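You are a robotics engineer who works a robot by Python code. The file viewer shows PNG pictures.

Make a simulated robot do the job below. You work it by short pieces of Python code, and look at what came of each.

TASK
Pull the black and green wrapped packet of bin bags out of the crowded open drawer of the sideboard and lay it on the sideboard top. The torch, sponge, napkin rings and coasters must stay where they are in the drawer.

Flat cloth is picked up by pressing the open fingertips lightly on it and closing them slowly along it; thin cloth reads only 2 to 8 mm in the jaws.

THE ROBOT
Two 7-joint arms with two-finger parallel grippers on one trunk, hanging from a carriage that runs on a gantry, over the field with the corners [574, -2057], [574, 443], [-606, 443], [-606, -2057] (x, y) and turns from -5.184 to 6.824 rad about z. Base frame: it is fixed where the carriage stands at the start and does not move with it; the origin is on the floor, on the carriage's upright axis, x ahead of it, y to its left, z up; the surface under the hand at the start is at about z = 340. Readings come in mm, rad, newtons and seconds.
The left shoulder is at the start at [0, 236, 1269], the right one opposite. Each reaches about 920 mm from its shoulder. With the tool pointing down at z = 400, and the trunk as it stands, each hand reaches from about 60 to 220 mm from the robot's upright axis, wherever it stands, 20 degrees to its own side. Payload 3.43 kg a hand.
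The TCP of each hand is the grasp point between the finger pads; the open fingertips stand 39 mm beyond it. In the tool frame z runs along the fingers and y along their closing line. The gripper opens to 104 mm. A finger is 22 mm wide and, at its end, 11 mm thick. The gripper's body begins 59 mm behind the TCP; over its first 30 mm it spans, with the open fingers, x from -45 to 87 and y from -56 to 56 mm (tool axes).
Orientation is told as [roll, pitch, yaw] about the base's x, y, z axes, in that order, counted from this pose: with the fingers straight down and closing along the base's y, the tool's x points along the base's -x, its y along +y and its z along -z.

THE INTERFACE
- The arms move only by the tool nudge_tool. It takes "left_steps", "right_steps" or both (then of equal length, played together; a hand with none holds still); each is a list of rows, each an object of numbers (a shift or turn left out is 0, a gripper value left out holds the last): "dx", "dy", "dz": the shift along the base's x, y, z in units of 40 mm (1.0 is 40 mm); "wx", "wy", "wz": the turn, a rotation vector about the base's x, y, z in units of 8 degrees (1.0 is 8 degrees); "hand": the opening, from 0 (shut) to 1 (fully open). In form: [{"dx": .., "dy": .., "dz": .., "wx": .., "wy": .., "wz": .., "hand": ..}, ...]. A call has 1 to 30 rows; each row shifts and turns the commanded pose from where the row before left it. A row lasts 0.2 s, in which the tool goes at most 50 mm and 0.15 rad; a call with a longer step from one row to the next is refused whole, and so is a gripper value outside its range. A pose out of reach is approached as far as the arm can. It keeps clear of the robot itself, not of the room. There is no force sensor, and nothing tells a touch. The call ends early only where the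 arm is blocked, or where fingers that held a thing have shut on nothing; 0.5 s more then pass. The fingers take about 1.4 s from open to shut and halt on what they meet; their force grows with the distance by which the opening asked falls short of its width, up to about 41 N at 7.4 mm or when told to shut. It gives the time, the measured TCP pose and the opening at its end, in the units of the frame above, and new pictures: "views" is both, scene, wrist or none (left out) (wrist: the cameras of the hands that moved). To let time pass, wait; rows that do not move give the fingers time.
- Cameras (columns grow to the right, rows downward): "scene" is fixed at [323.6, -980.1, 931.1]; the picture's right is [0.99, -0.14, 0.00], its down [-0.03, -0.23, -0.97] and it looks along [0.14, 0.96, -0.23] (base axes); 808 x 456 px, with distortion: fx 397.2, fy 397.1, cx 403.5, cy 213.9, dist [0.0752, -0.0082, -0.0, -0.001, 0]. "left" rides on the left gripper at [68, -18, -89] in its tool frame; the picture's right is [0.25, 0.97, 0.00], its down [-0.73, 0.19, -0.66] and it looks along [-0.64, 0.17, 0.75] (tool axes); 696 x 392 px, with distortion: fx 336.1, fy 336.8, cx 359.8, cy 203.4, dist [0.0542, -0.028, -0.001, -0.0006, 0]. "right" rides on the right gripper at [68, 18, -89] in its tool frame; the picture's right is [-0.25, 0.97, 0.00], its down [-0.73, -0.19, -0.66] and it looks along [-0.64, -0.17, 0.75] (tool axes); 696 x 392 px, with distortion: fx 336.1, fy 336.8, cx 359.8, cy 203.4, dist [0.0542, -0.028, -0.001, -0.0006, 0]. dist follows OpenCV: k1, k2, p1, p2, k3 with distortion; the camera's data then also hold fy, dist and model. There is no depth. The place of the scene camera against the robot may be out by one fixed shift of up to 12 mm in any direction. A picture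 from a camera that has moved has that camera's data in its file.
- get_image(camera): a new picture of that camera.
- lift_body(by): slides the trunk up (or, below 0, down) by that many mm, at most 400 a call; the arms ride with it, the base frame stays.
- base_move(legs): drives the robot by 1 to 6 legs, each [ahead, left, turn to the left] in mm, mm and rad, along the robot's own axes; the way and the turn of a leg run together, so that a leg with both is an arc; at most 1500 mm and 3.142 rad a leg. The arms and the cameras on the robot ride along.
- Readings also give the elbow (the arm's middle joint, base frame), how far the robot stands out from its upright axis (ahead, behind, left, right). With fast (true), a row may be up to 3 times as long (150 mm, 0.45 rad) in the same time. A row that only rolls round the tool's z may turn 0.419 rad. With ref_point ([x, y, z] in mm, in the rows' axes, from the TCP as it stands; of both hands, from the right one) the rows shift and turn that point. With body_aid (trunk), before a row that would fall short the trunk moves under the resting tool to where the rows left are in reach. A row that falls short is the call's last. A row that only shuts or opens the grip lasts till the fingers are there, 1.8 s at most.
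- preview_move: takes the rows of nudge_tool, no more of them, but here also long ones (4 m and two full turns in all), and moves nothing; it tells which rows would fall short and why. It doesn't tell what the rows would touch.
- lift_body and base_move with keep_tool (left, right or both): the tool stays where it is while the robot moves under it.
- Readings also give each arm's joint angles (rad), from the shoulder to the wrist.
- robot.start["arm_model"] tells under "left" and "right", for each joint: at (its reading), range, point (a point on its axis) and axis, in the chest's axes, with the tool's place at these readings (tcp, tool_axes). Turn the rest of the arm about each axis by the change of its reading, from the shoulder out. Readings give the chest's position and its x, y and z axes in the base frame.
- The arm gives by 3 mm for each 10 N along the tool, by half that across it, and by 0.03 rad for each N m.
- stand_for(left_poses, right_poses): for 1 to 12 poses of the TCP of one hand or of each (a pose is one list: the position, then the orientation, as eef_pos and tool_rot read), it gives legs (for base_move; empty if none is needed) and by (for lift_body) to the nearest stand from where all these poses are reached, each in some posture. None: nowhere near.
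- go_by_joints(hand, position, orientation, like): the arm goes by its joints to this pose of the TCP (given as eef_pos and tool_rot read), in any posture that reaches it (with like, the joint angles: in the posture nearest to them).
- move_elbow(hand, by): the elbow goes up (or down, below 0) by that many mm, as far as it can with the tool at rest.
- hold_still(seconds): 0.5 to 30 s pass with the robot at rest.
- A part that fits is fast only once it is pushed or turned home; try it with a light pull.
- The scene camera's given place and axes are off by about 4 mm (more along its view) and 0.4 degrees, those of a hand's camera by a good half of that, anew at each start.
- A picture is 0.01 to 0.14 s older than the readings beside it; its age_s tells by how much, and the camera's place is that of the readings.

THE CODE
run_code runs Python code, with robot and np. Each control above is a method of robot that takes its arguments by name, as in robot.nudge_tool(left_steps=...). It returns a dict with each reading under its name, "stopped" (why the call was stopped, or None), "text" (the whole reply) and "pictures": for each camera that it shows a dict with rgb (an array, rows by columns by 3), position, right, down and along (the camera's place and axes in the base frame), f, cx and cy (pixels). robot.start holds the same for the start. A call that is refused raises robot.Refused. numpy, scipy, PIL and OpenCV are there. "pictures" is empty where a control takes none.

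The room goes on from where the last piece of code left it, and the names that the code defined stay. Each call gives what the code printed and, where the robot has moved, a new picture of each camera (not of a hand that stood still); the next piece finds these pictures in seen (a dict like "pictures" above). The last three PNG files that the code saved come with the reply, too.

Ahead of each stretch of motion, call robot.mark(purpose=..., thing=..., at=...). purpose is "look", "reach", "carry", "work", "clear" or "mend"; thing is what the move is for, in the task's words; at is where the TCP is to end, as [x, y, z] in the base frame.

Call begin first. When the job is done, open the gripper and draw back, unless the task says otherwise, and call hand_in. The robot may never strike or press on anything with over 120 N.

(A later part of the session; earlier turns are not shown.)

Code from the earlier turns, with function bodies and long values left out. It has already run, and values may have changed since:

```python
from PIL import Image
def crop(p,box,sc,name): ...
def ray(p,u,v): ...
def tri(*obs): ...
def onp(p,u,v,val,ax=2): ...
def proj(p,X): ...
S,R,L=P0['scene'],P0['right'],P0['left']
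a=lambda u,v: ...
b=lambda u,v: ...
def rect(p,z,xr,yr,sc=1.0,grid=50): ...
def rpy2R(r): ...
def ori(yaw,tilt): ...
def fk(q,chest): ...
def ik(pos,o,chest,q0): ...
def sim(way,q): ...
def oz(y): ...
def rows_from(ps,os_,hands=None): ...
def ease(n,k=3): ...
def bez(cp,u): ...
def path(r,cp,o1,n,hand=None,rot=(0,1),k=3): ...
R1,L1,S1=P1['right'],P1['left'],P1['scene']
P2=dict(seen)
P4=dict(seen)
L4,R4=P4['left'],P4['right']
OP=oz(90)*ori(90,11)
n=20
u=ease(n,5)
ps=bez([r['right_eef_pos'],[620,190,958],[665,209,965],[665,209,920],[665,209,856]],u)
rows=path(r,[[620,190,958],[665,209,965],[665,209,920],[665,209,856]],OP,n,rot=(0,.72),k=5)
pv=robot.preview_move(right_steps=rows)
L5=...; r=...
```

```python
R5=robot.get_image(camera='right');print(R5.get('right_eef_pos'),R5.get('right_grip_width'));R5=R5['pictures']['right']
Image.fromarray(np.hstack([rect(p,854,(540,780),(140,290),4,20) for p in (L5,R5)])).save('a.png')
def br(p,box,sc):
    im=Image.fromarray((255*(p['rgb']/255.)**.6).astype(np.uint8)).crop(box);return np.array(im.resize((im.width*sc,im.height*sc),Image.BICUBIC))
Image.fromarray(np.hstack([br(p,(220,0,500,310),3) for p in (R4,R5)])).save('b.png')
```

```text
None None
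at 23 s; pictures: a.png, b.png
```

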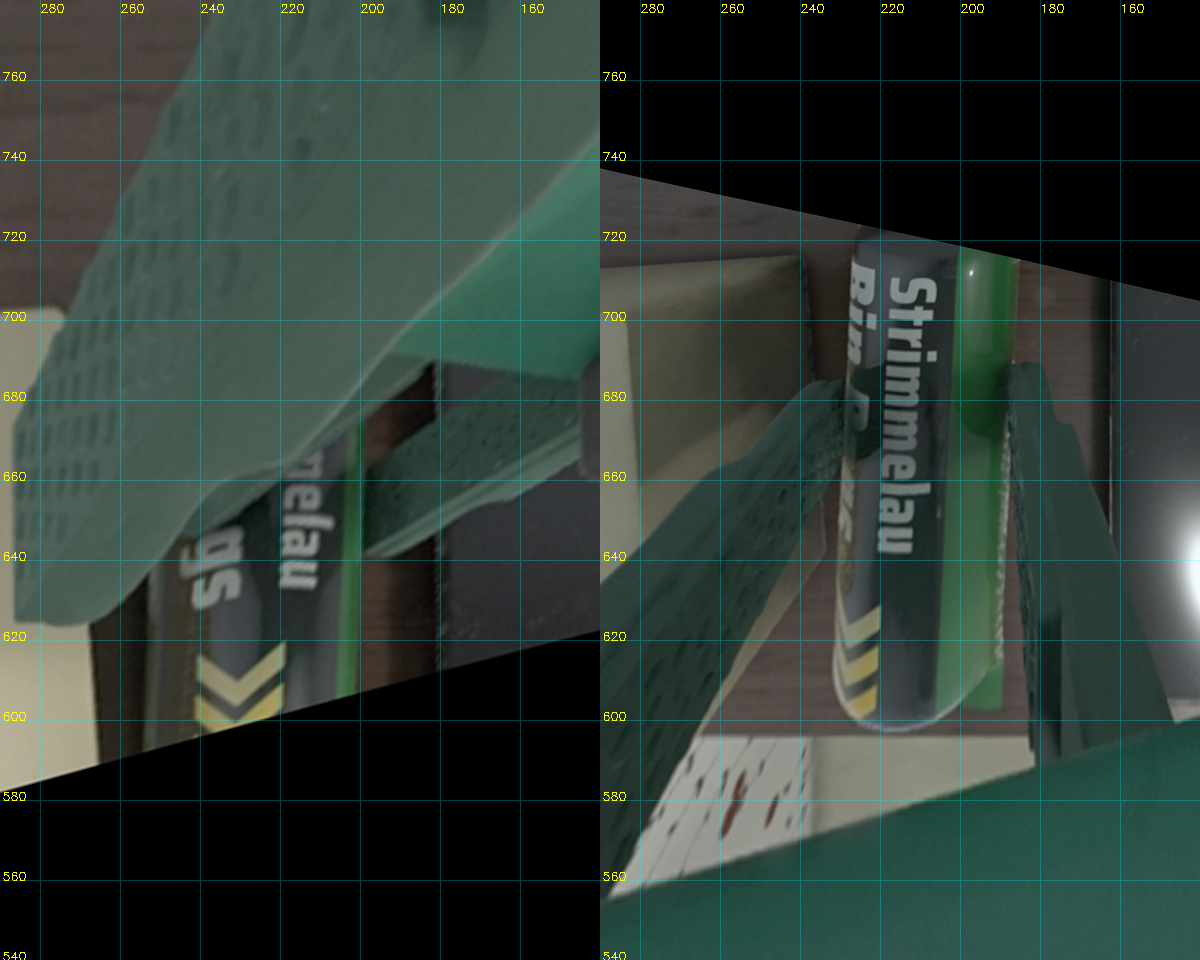

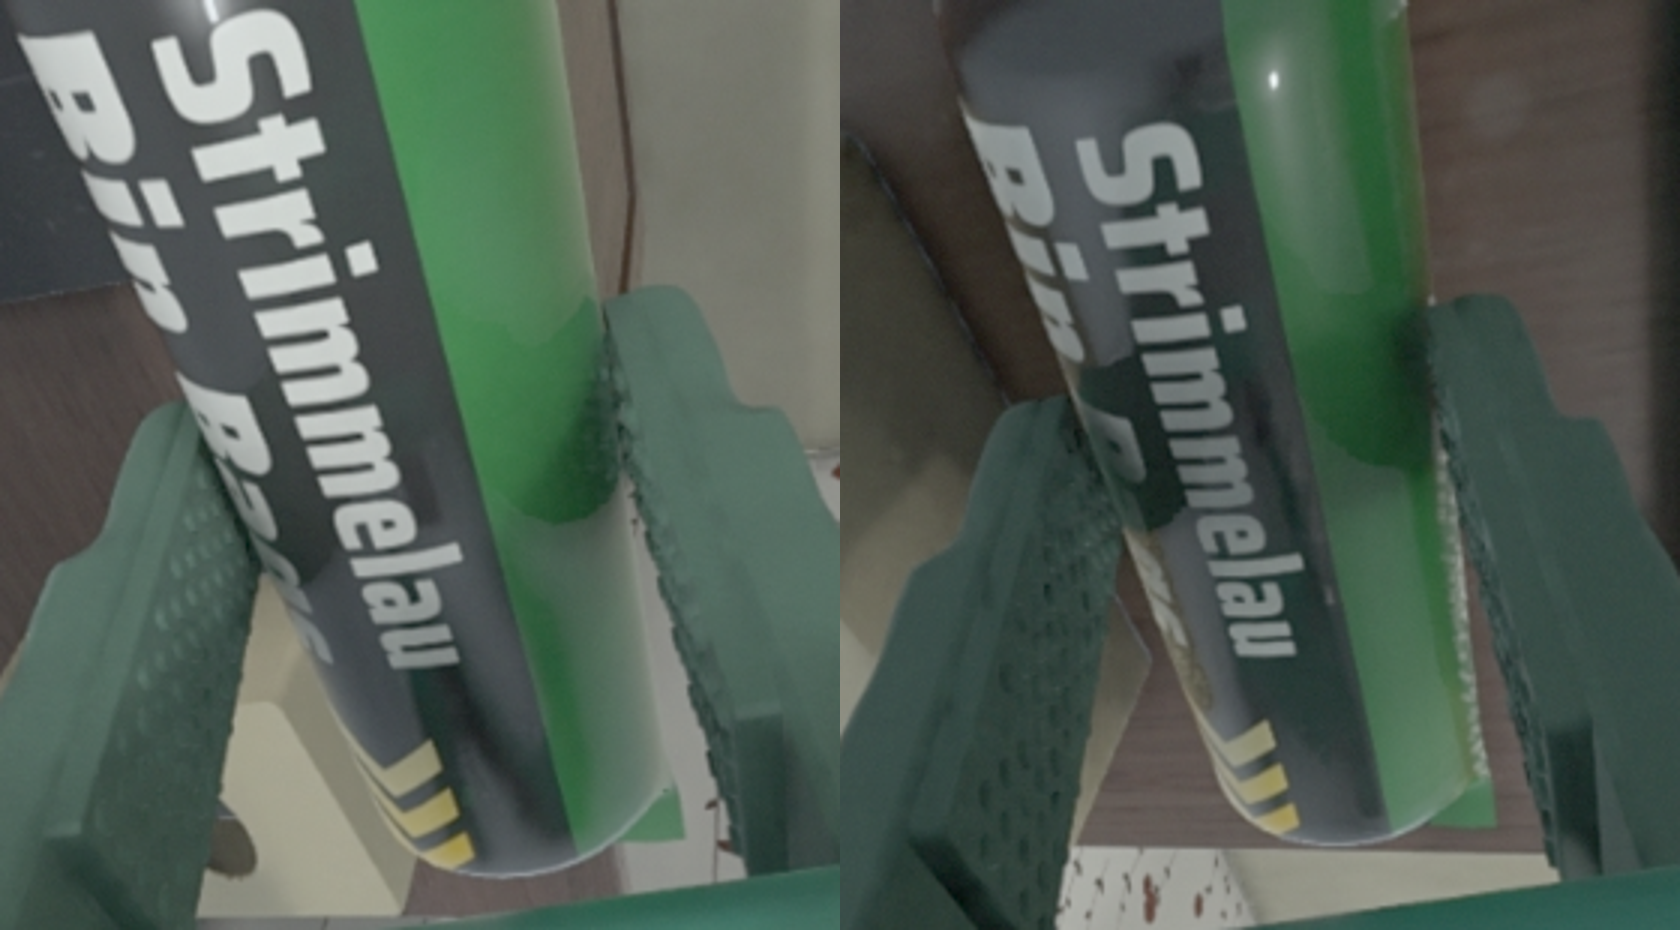

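```python
robot.mark(purpose='clear',thing='packet of bin bags',at=[665,186,985])
rows=[dict(dz=4/40,hand=0.52),dict(dz=4/40,hand=0.60),dict(hand=0.66)]
u=ease(8,3)
for i,du in enumerate(np.diff(u)):
    row=dict(dy=float(-23*du/40),dz=float(121*du/40))
    if i>=4: row['hand']=1.0
    rows.append(row)
pv=robot.preview_move(right_steps=rows);print(pv['text'])
if 'would fall short' not in pv['text']:
    r=robot.nudge_tool(right_steps=rows,views='both');print(r['text'])
    R6=r['pictures']['right'];S6=r['pictures']['scene']
    L6=robot.get_image(camera='left')['pictures']['left']
    Image.fromarray(np.hstack([rect(p,830,(500,800),(100,400),2.5,20) for p in (L6,R6)])).save('a.png')
    Image.fromarray(np.hstack([br(p,(280,270,490,440),4) for p in (S,S6)])).save('b.png')
```

```text
every row is in reach
t: 26.2
left_eef_pos: [573.5, 389.8, 1055.2]
left_tool_rot: [0.0, -0.002, 0.004]
left_grip_width: 103.8
left_joint angles: [-0.393, -0.007, 1.482, 0.585, 1.85, 2.855, 2.243]
left_elbow: [248.0, 522.3, 1127.8]
right_eef_pos: [665.2, 184.8, 986.0]
right_tool_rot: [-0.189, 0.003, 3.142]
right_grip_width: 103.2
right_joint angles: [-0.052, 0.202, 1.119, 0.599, 2.403, 2.438, -0.815]
right_elbow: [298.2, 125.9, 1105.6]
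right joints allow a turn about the tool's z of: [4.014, -2.269]
trunk travel left (down, up): [-275.0, 365.0]
robot x, y, heading: [98.4, 350.8, 0.004]
stands out: [661.0, 94.0, 328.0, 310.0]
chest position: [100.1, 348.6, 1266.0]
chest axes: [[1.0, 0.0032, 0.0], [-0.0032, 1.0, 0.0], [0.0, 0.0, 1.0]]
at 26 s; pictures: scene, right, a.png, b.png
```

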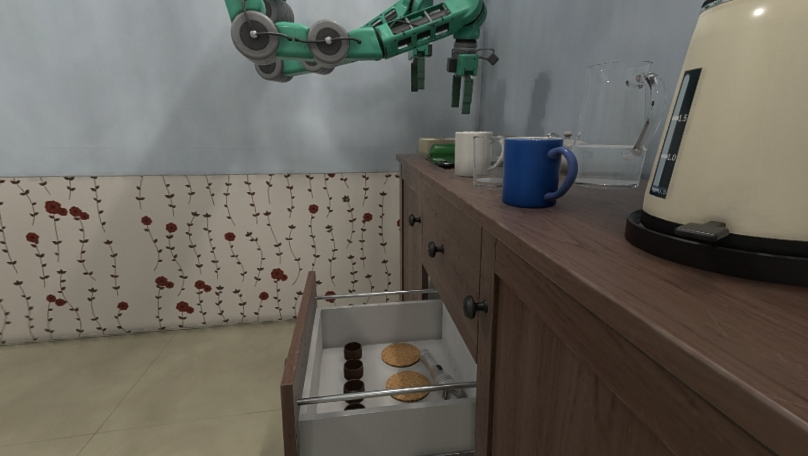

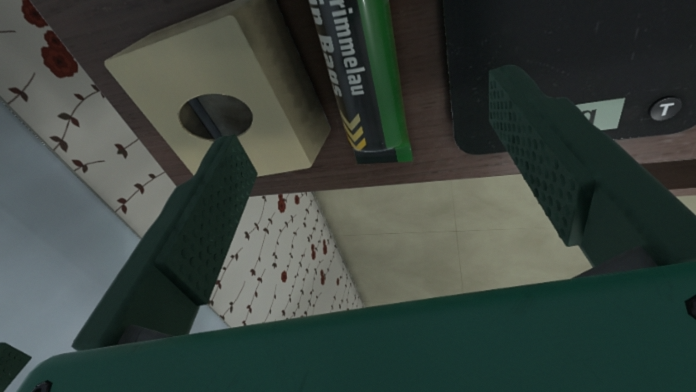

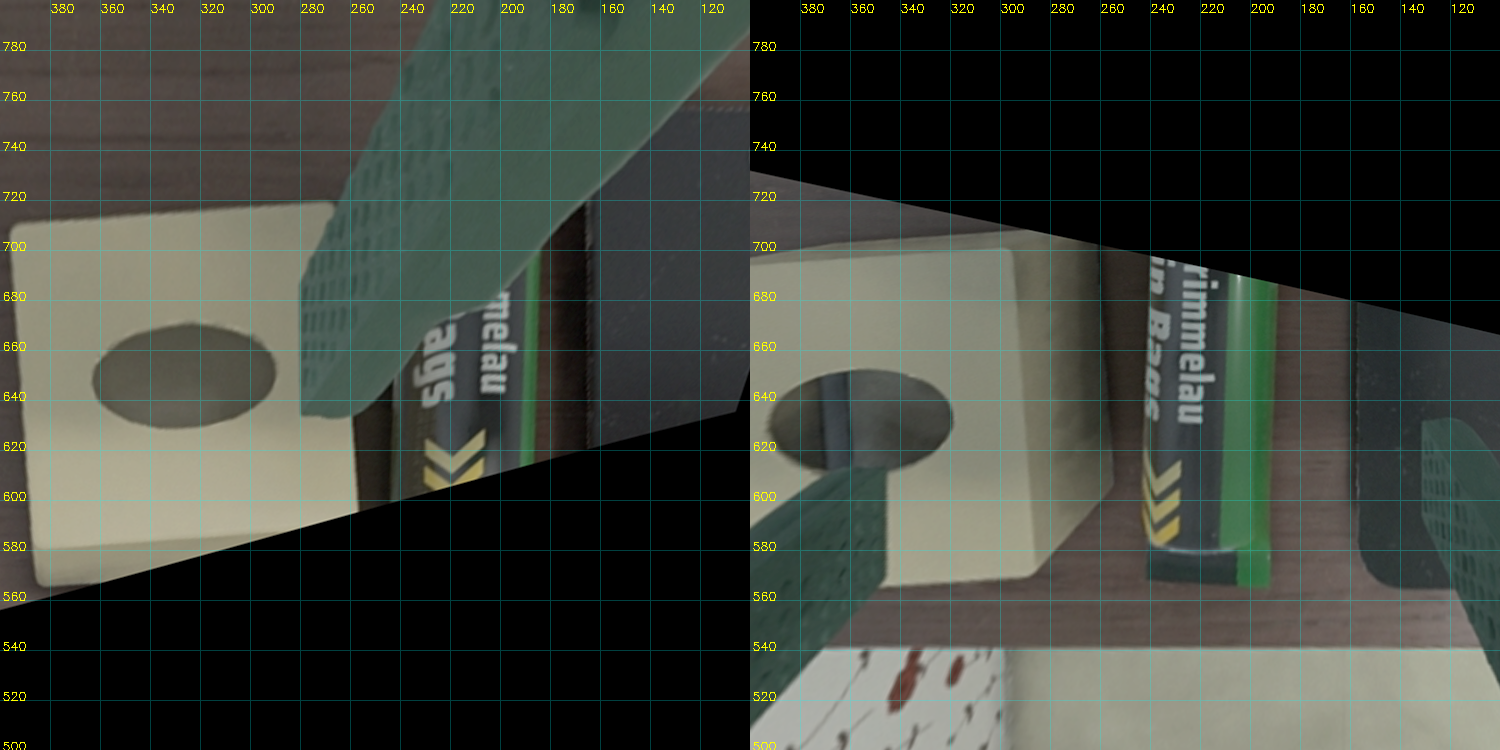

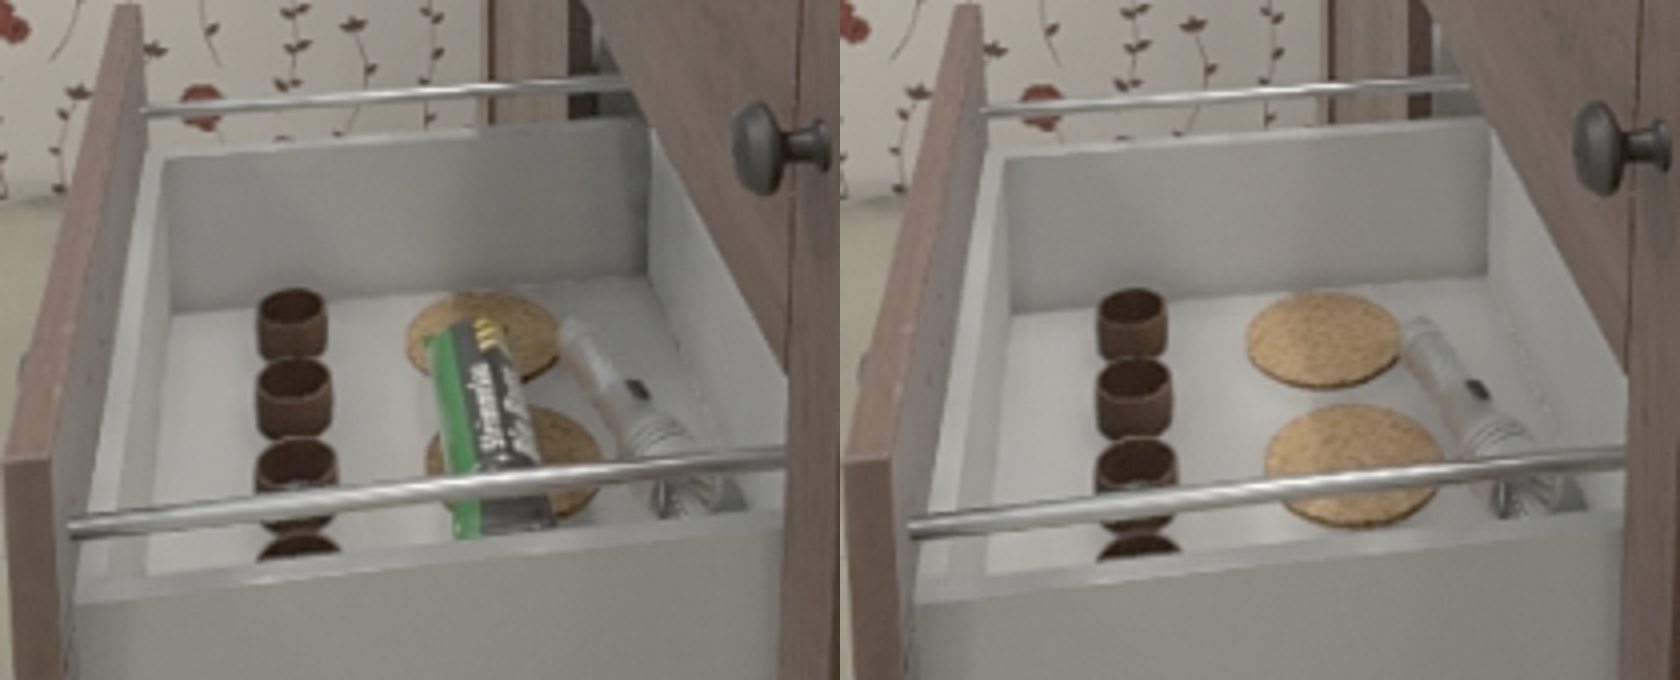

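```python
robot.hold_still(seconds=2)
R7=robot.get_image(camera='right')['pictures']['right']
Image.fromarray(np.hstack([br(p,(230,0,500,210),3) for p in (R6,R7)])).save('a.png')
```

```text
at 28 s; pictures: scene, a.png
```

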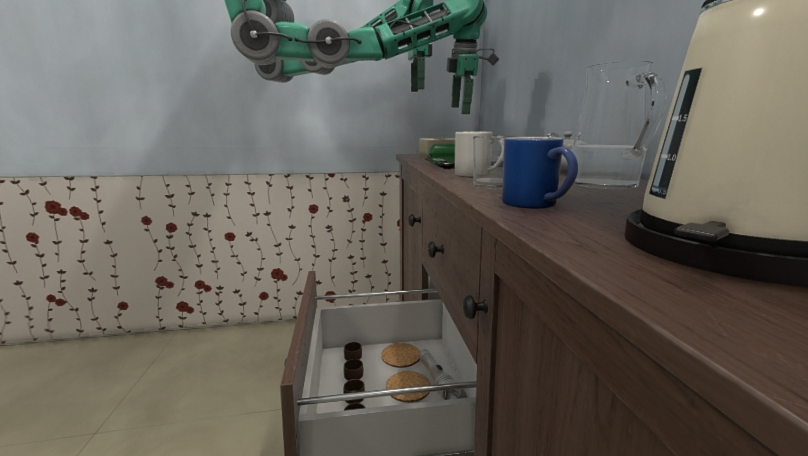

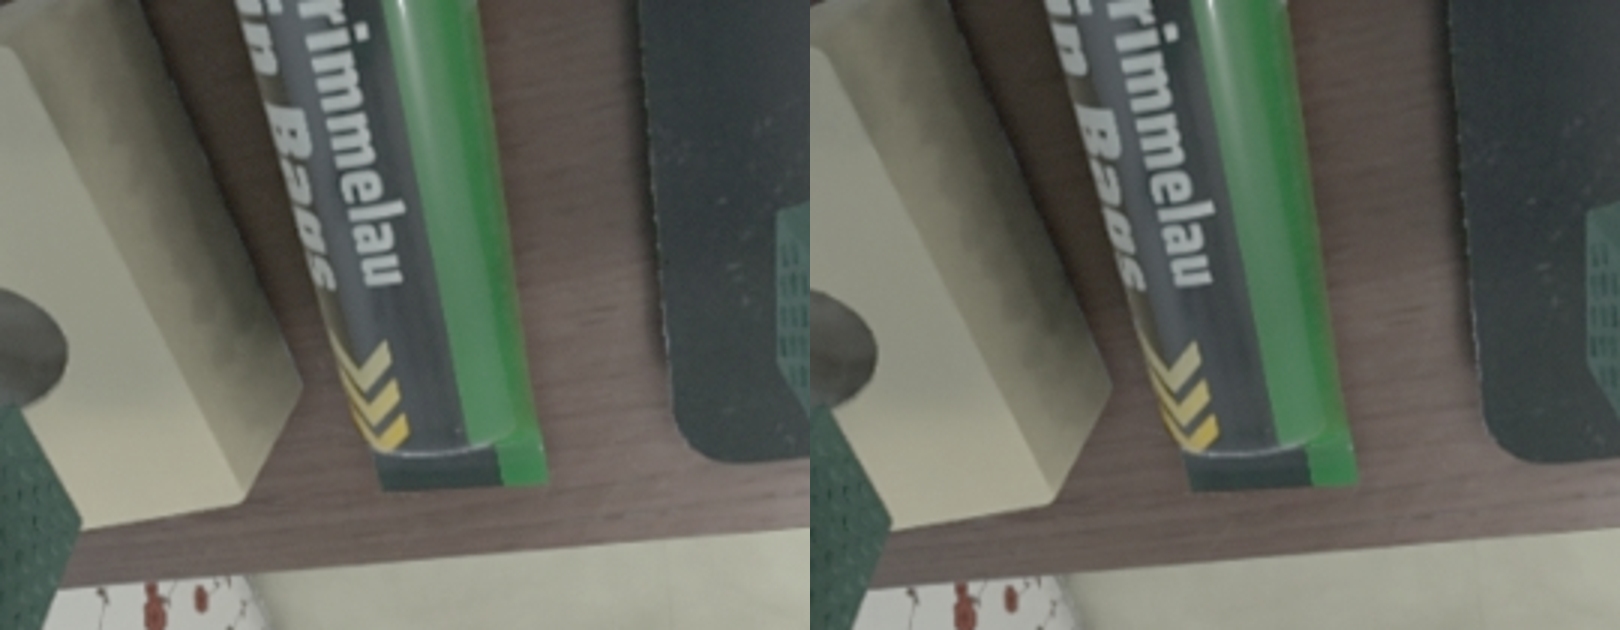

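Request:
hand_in()

```text
Handed in.
```

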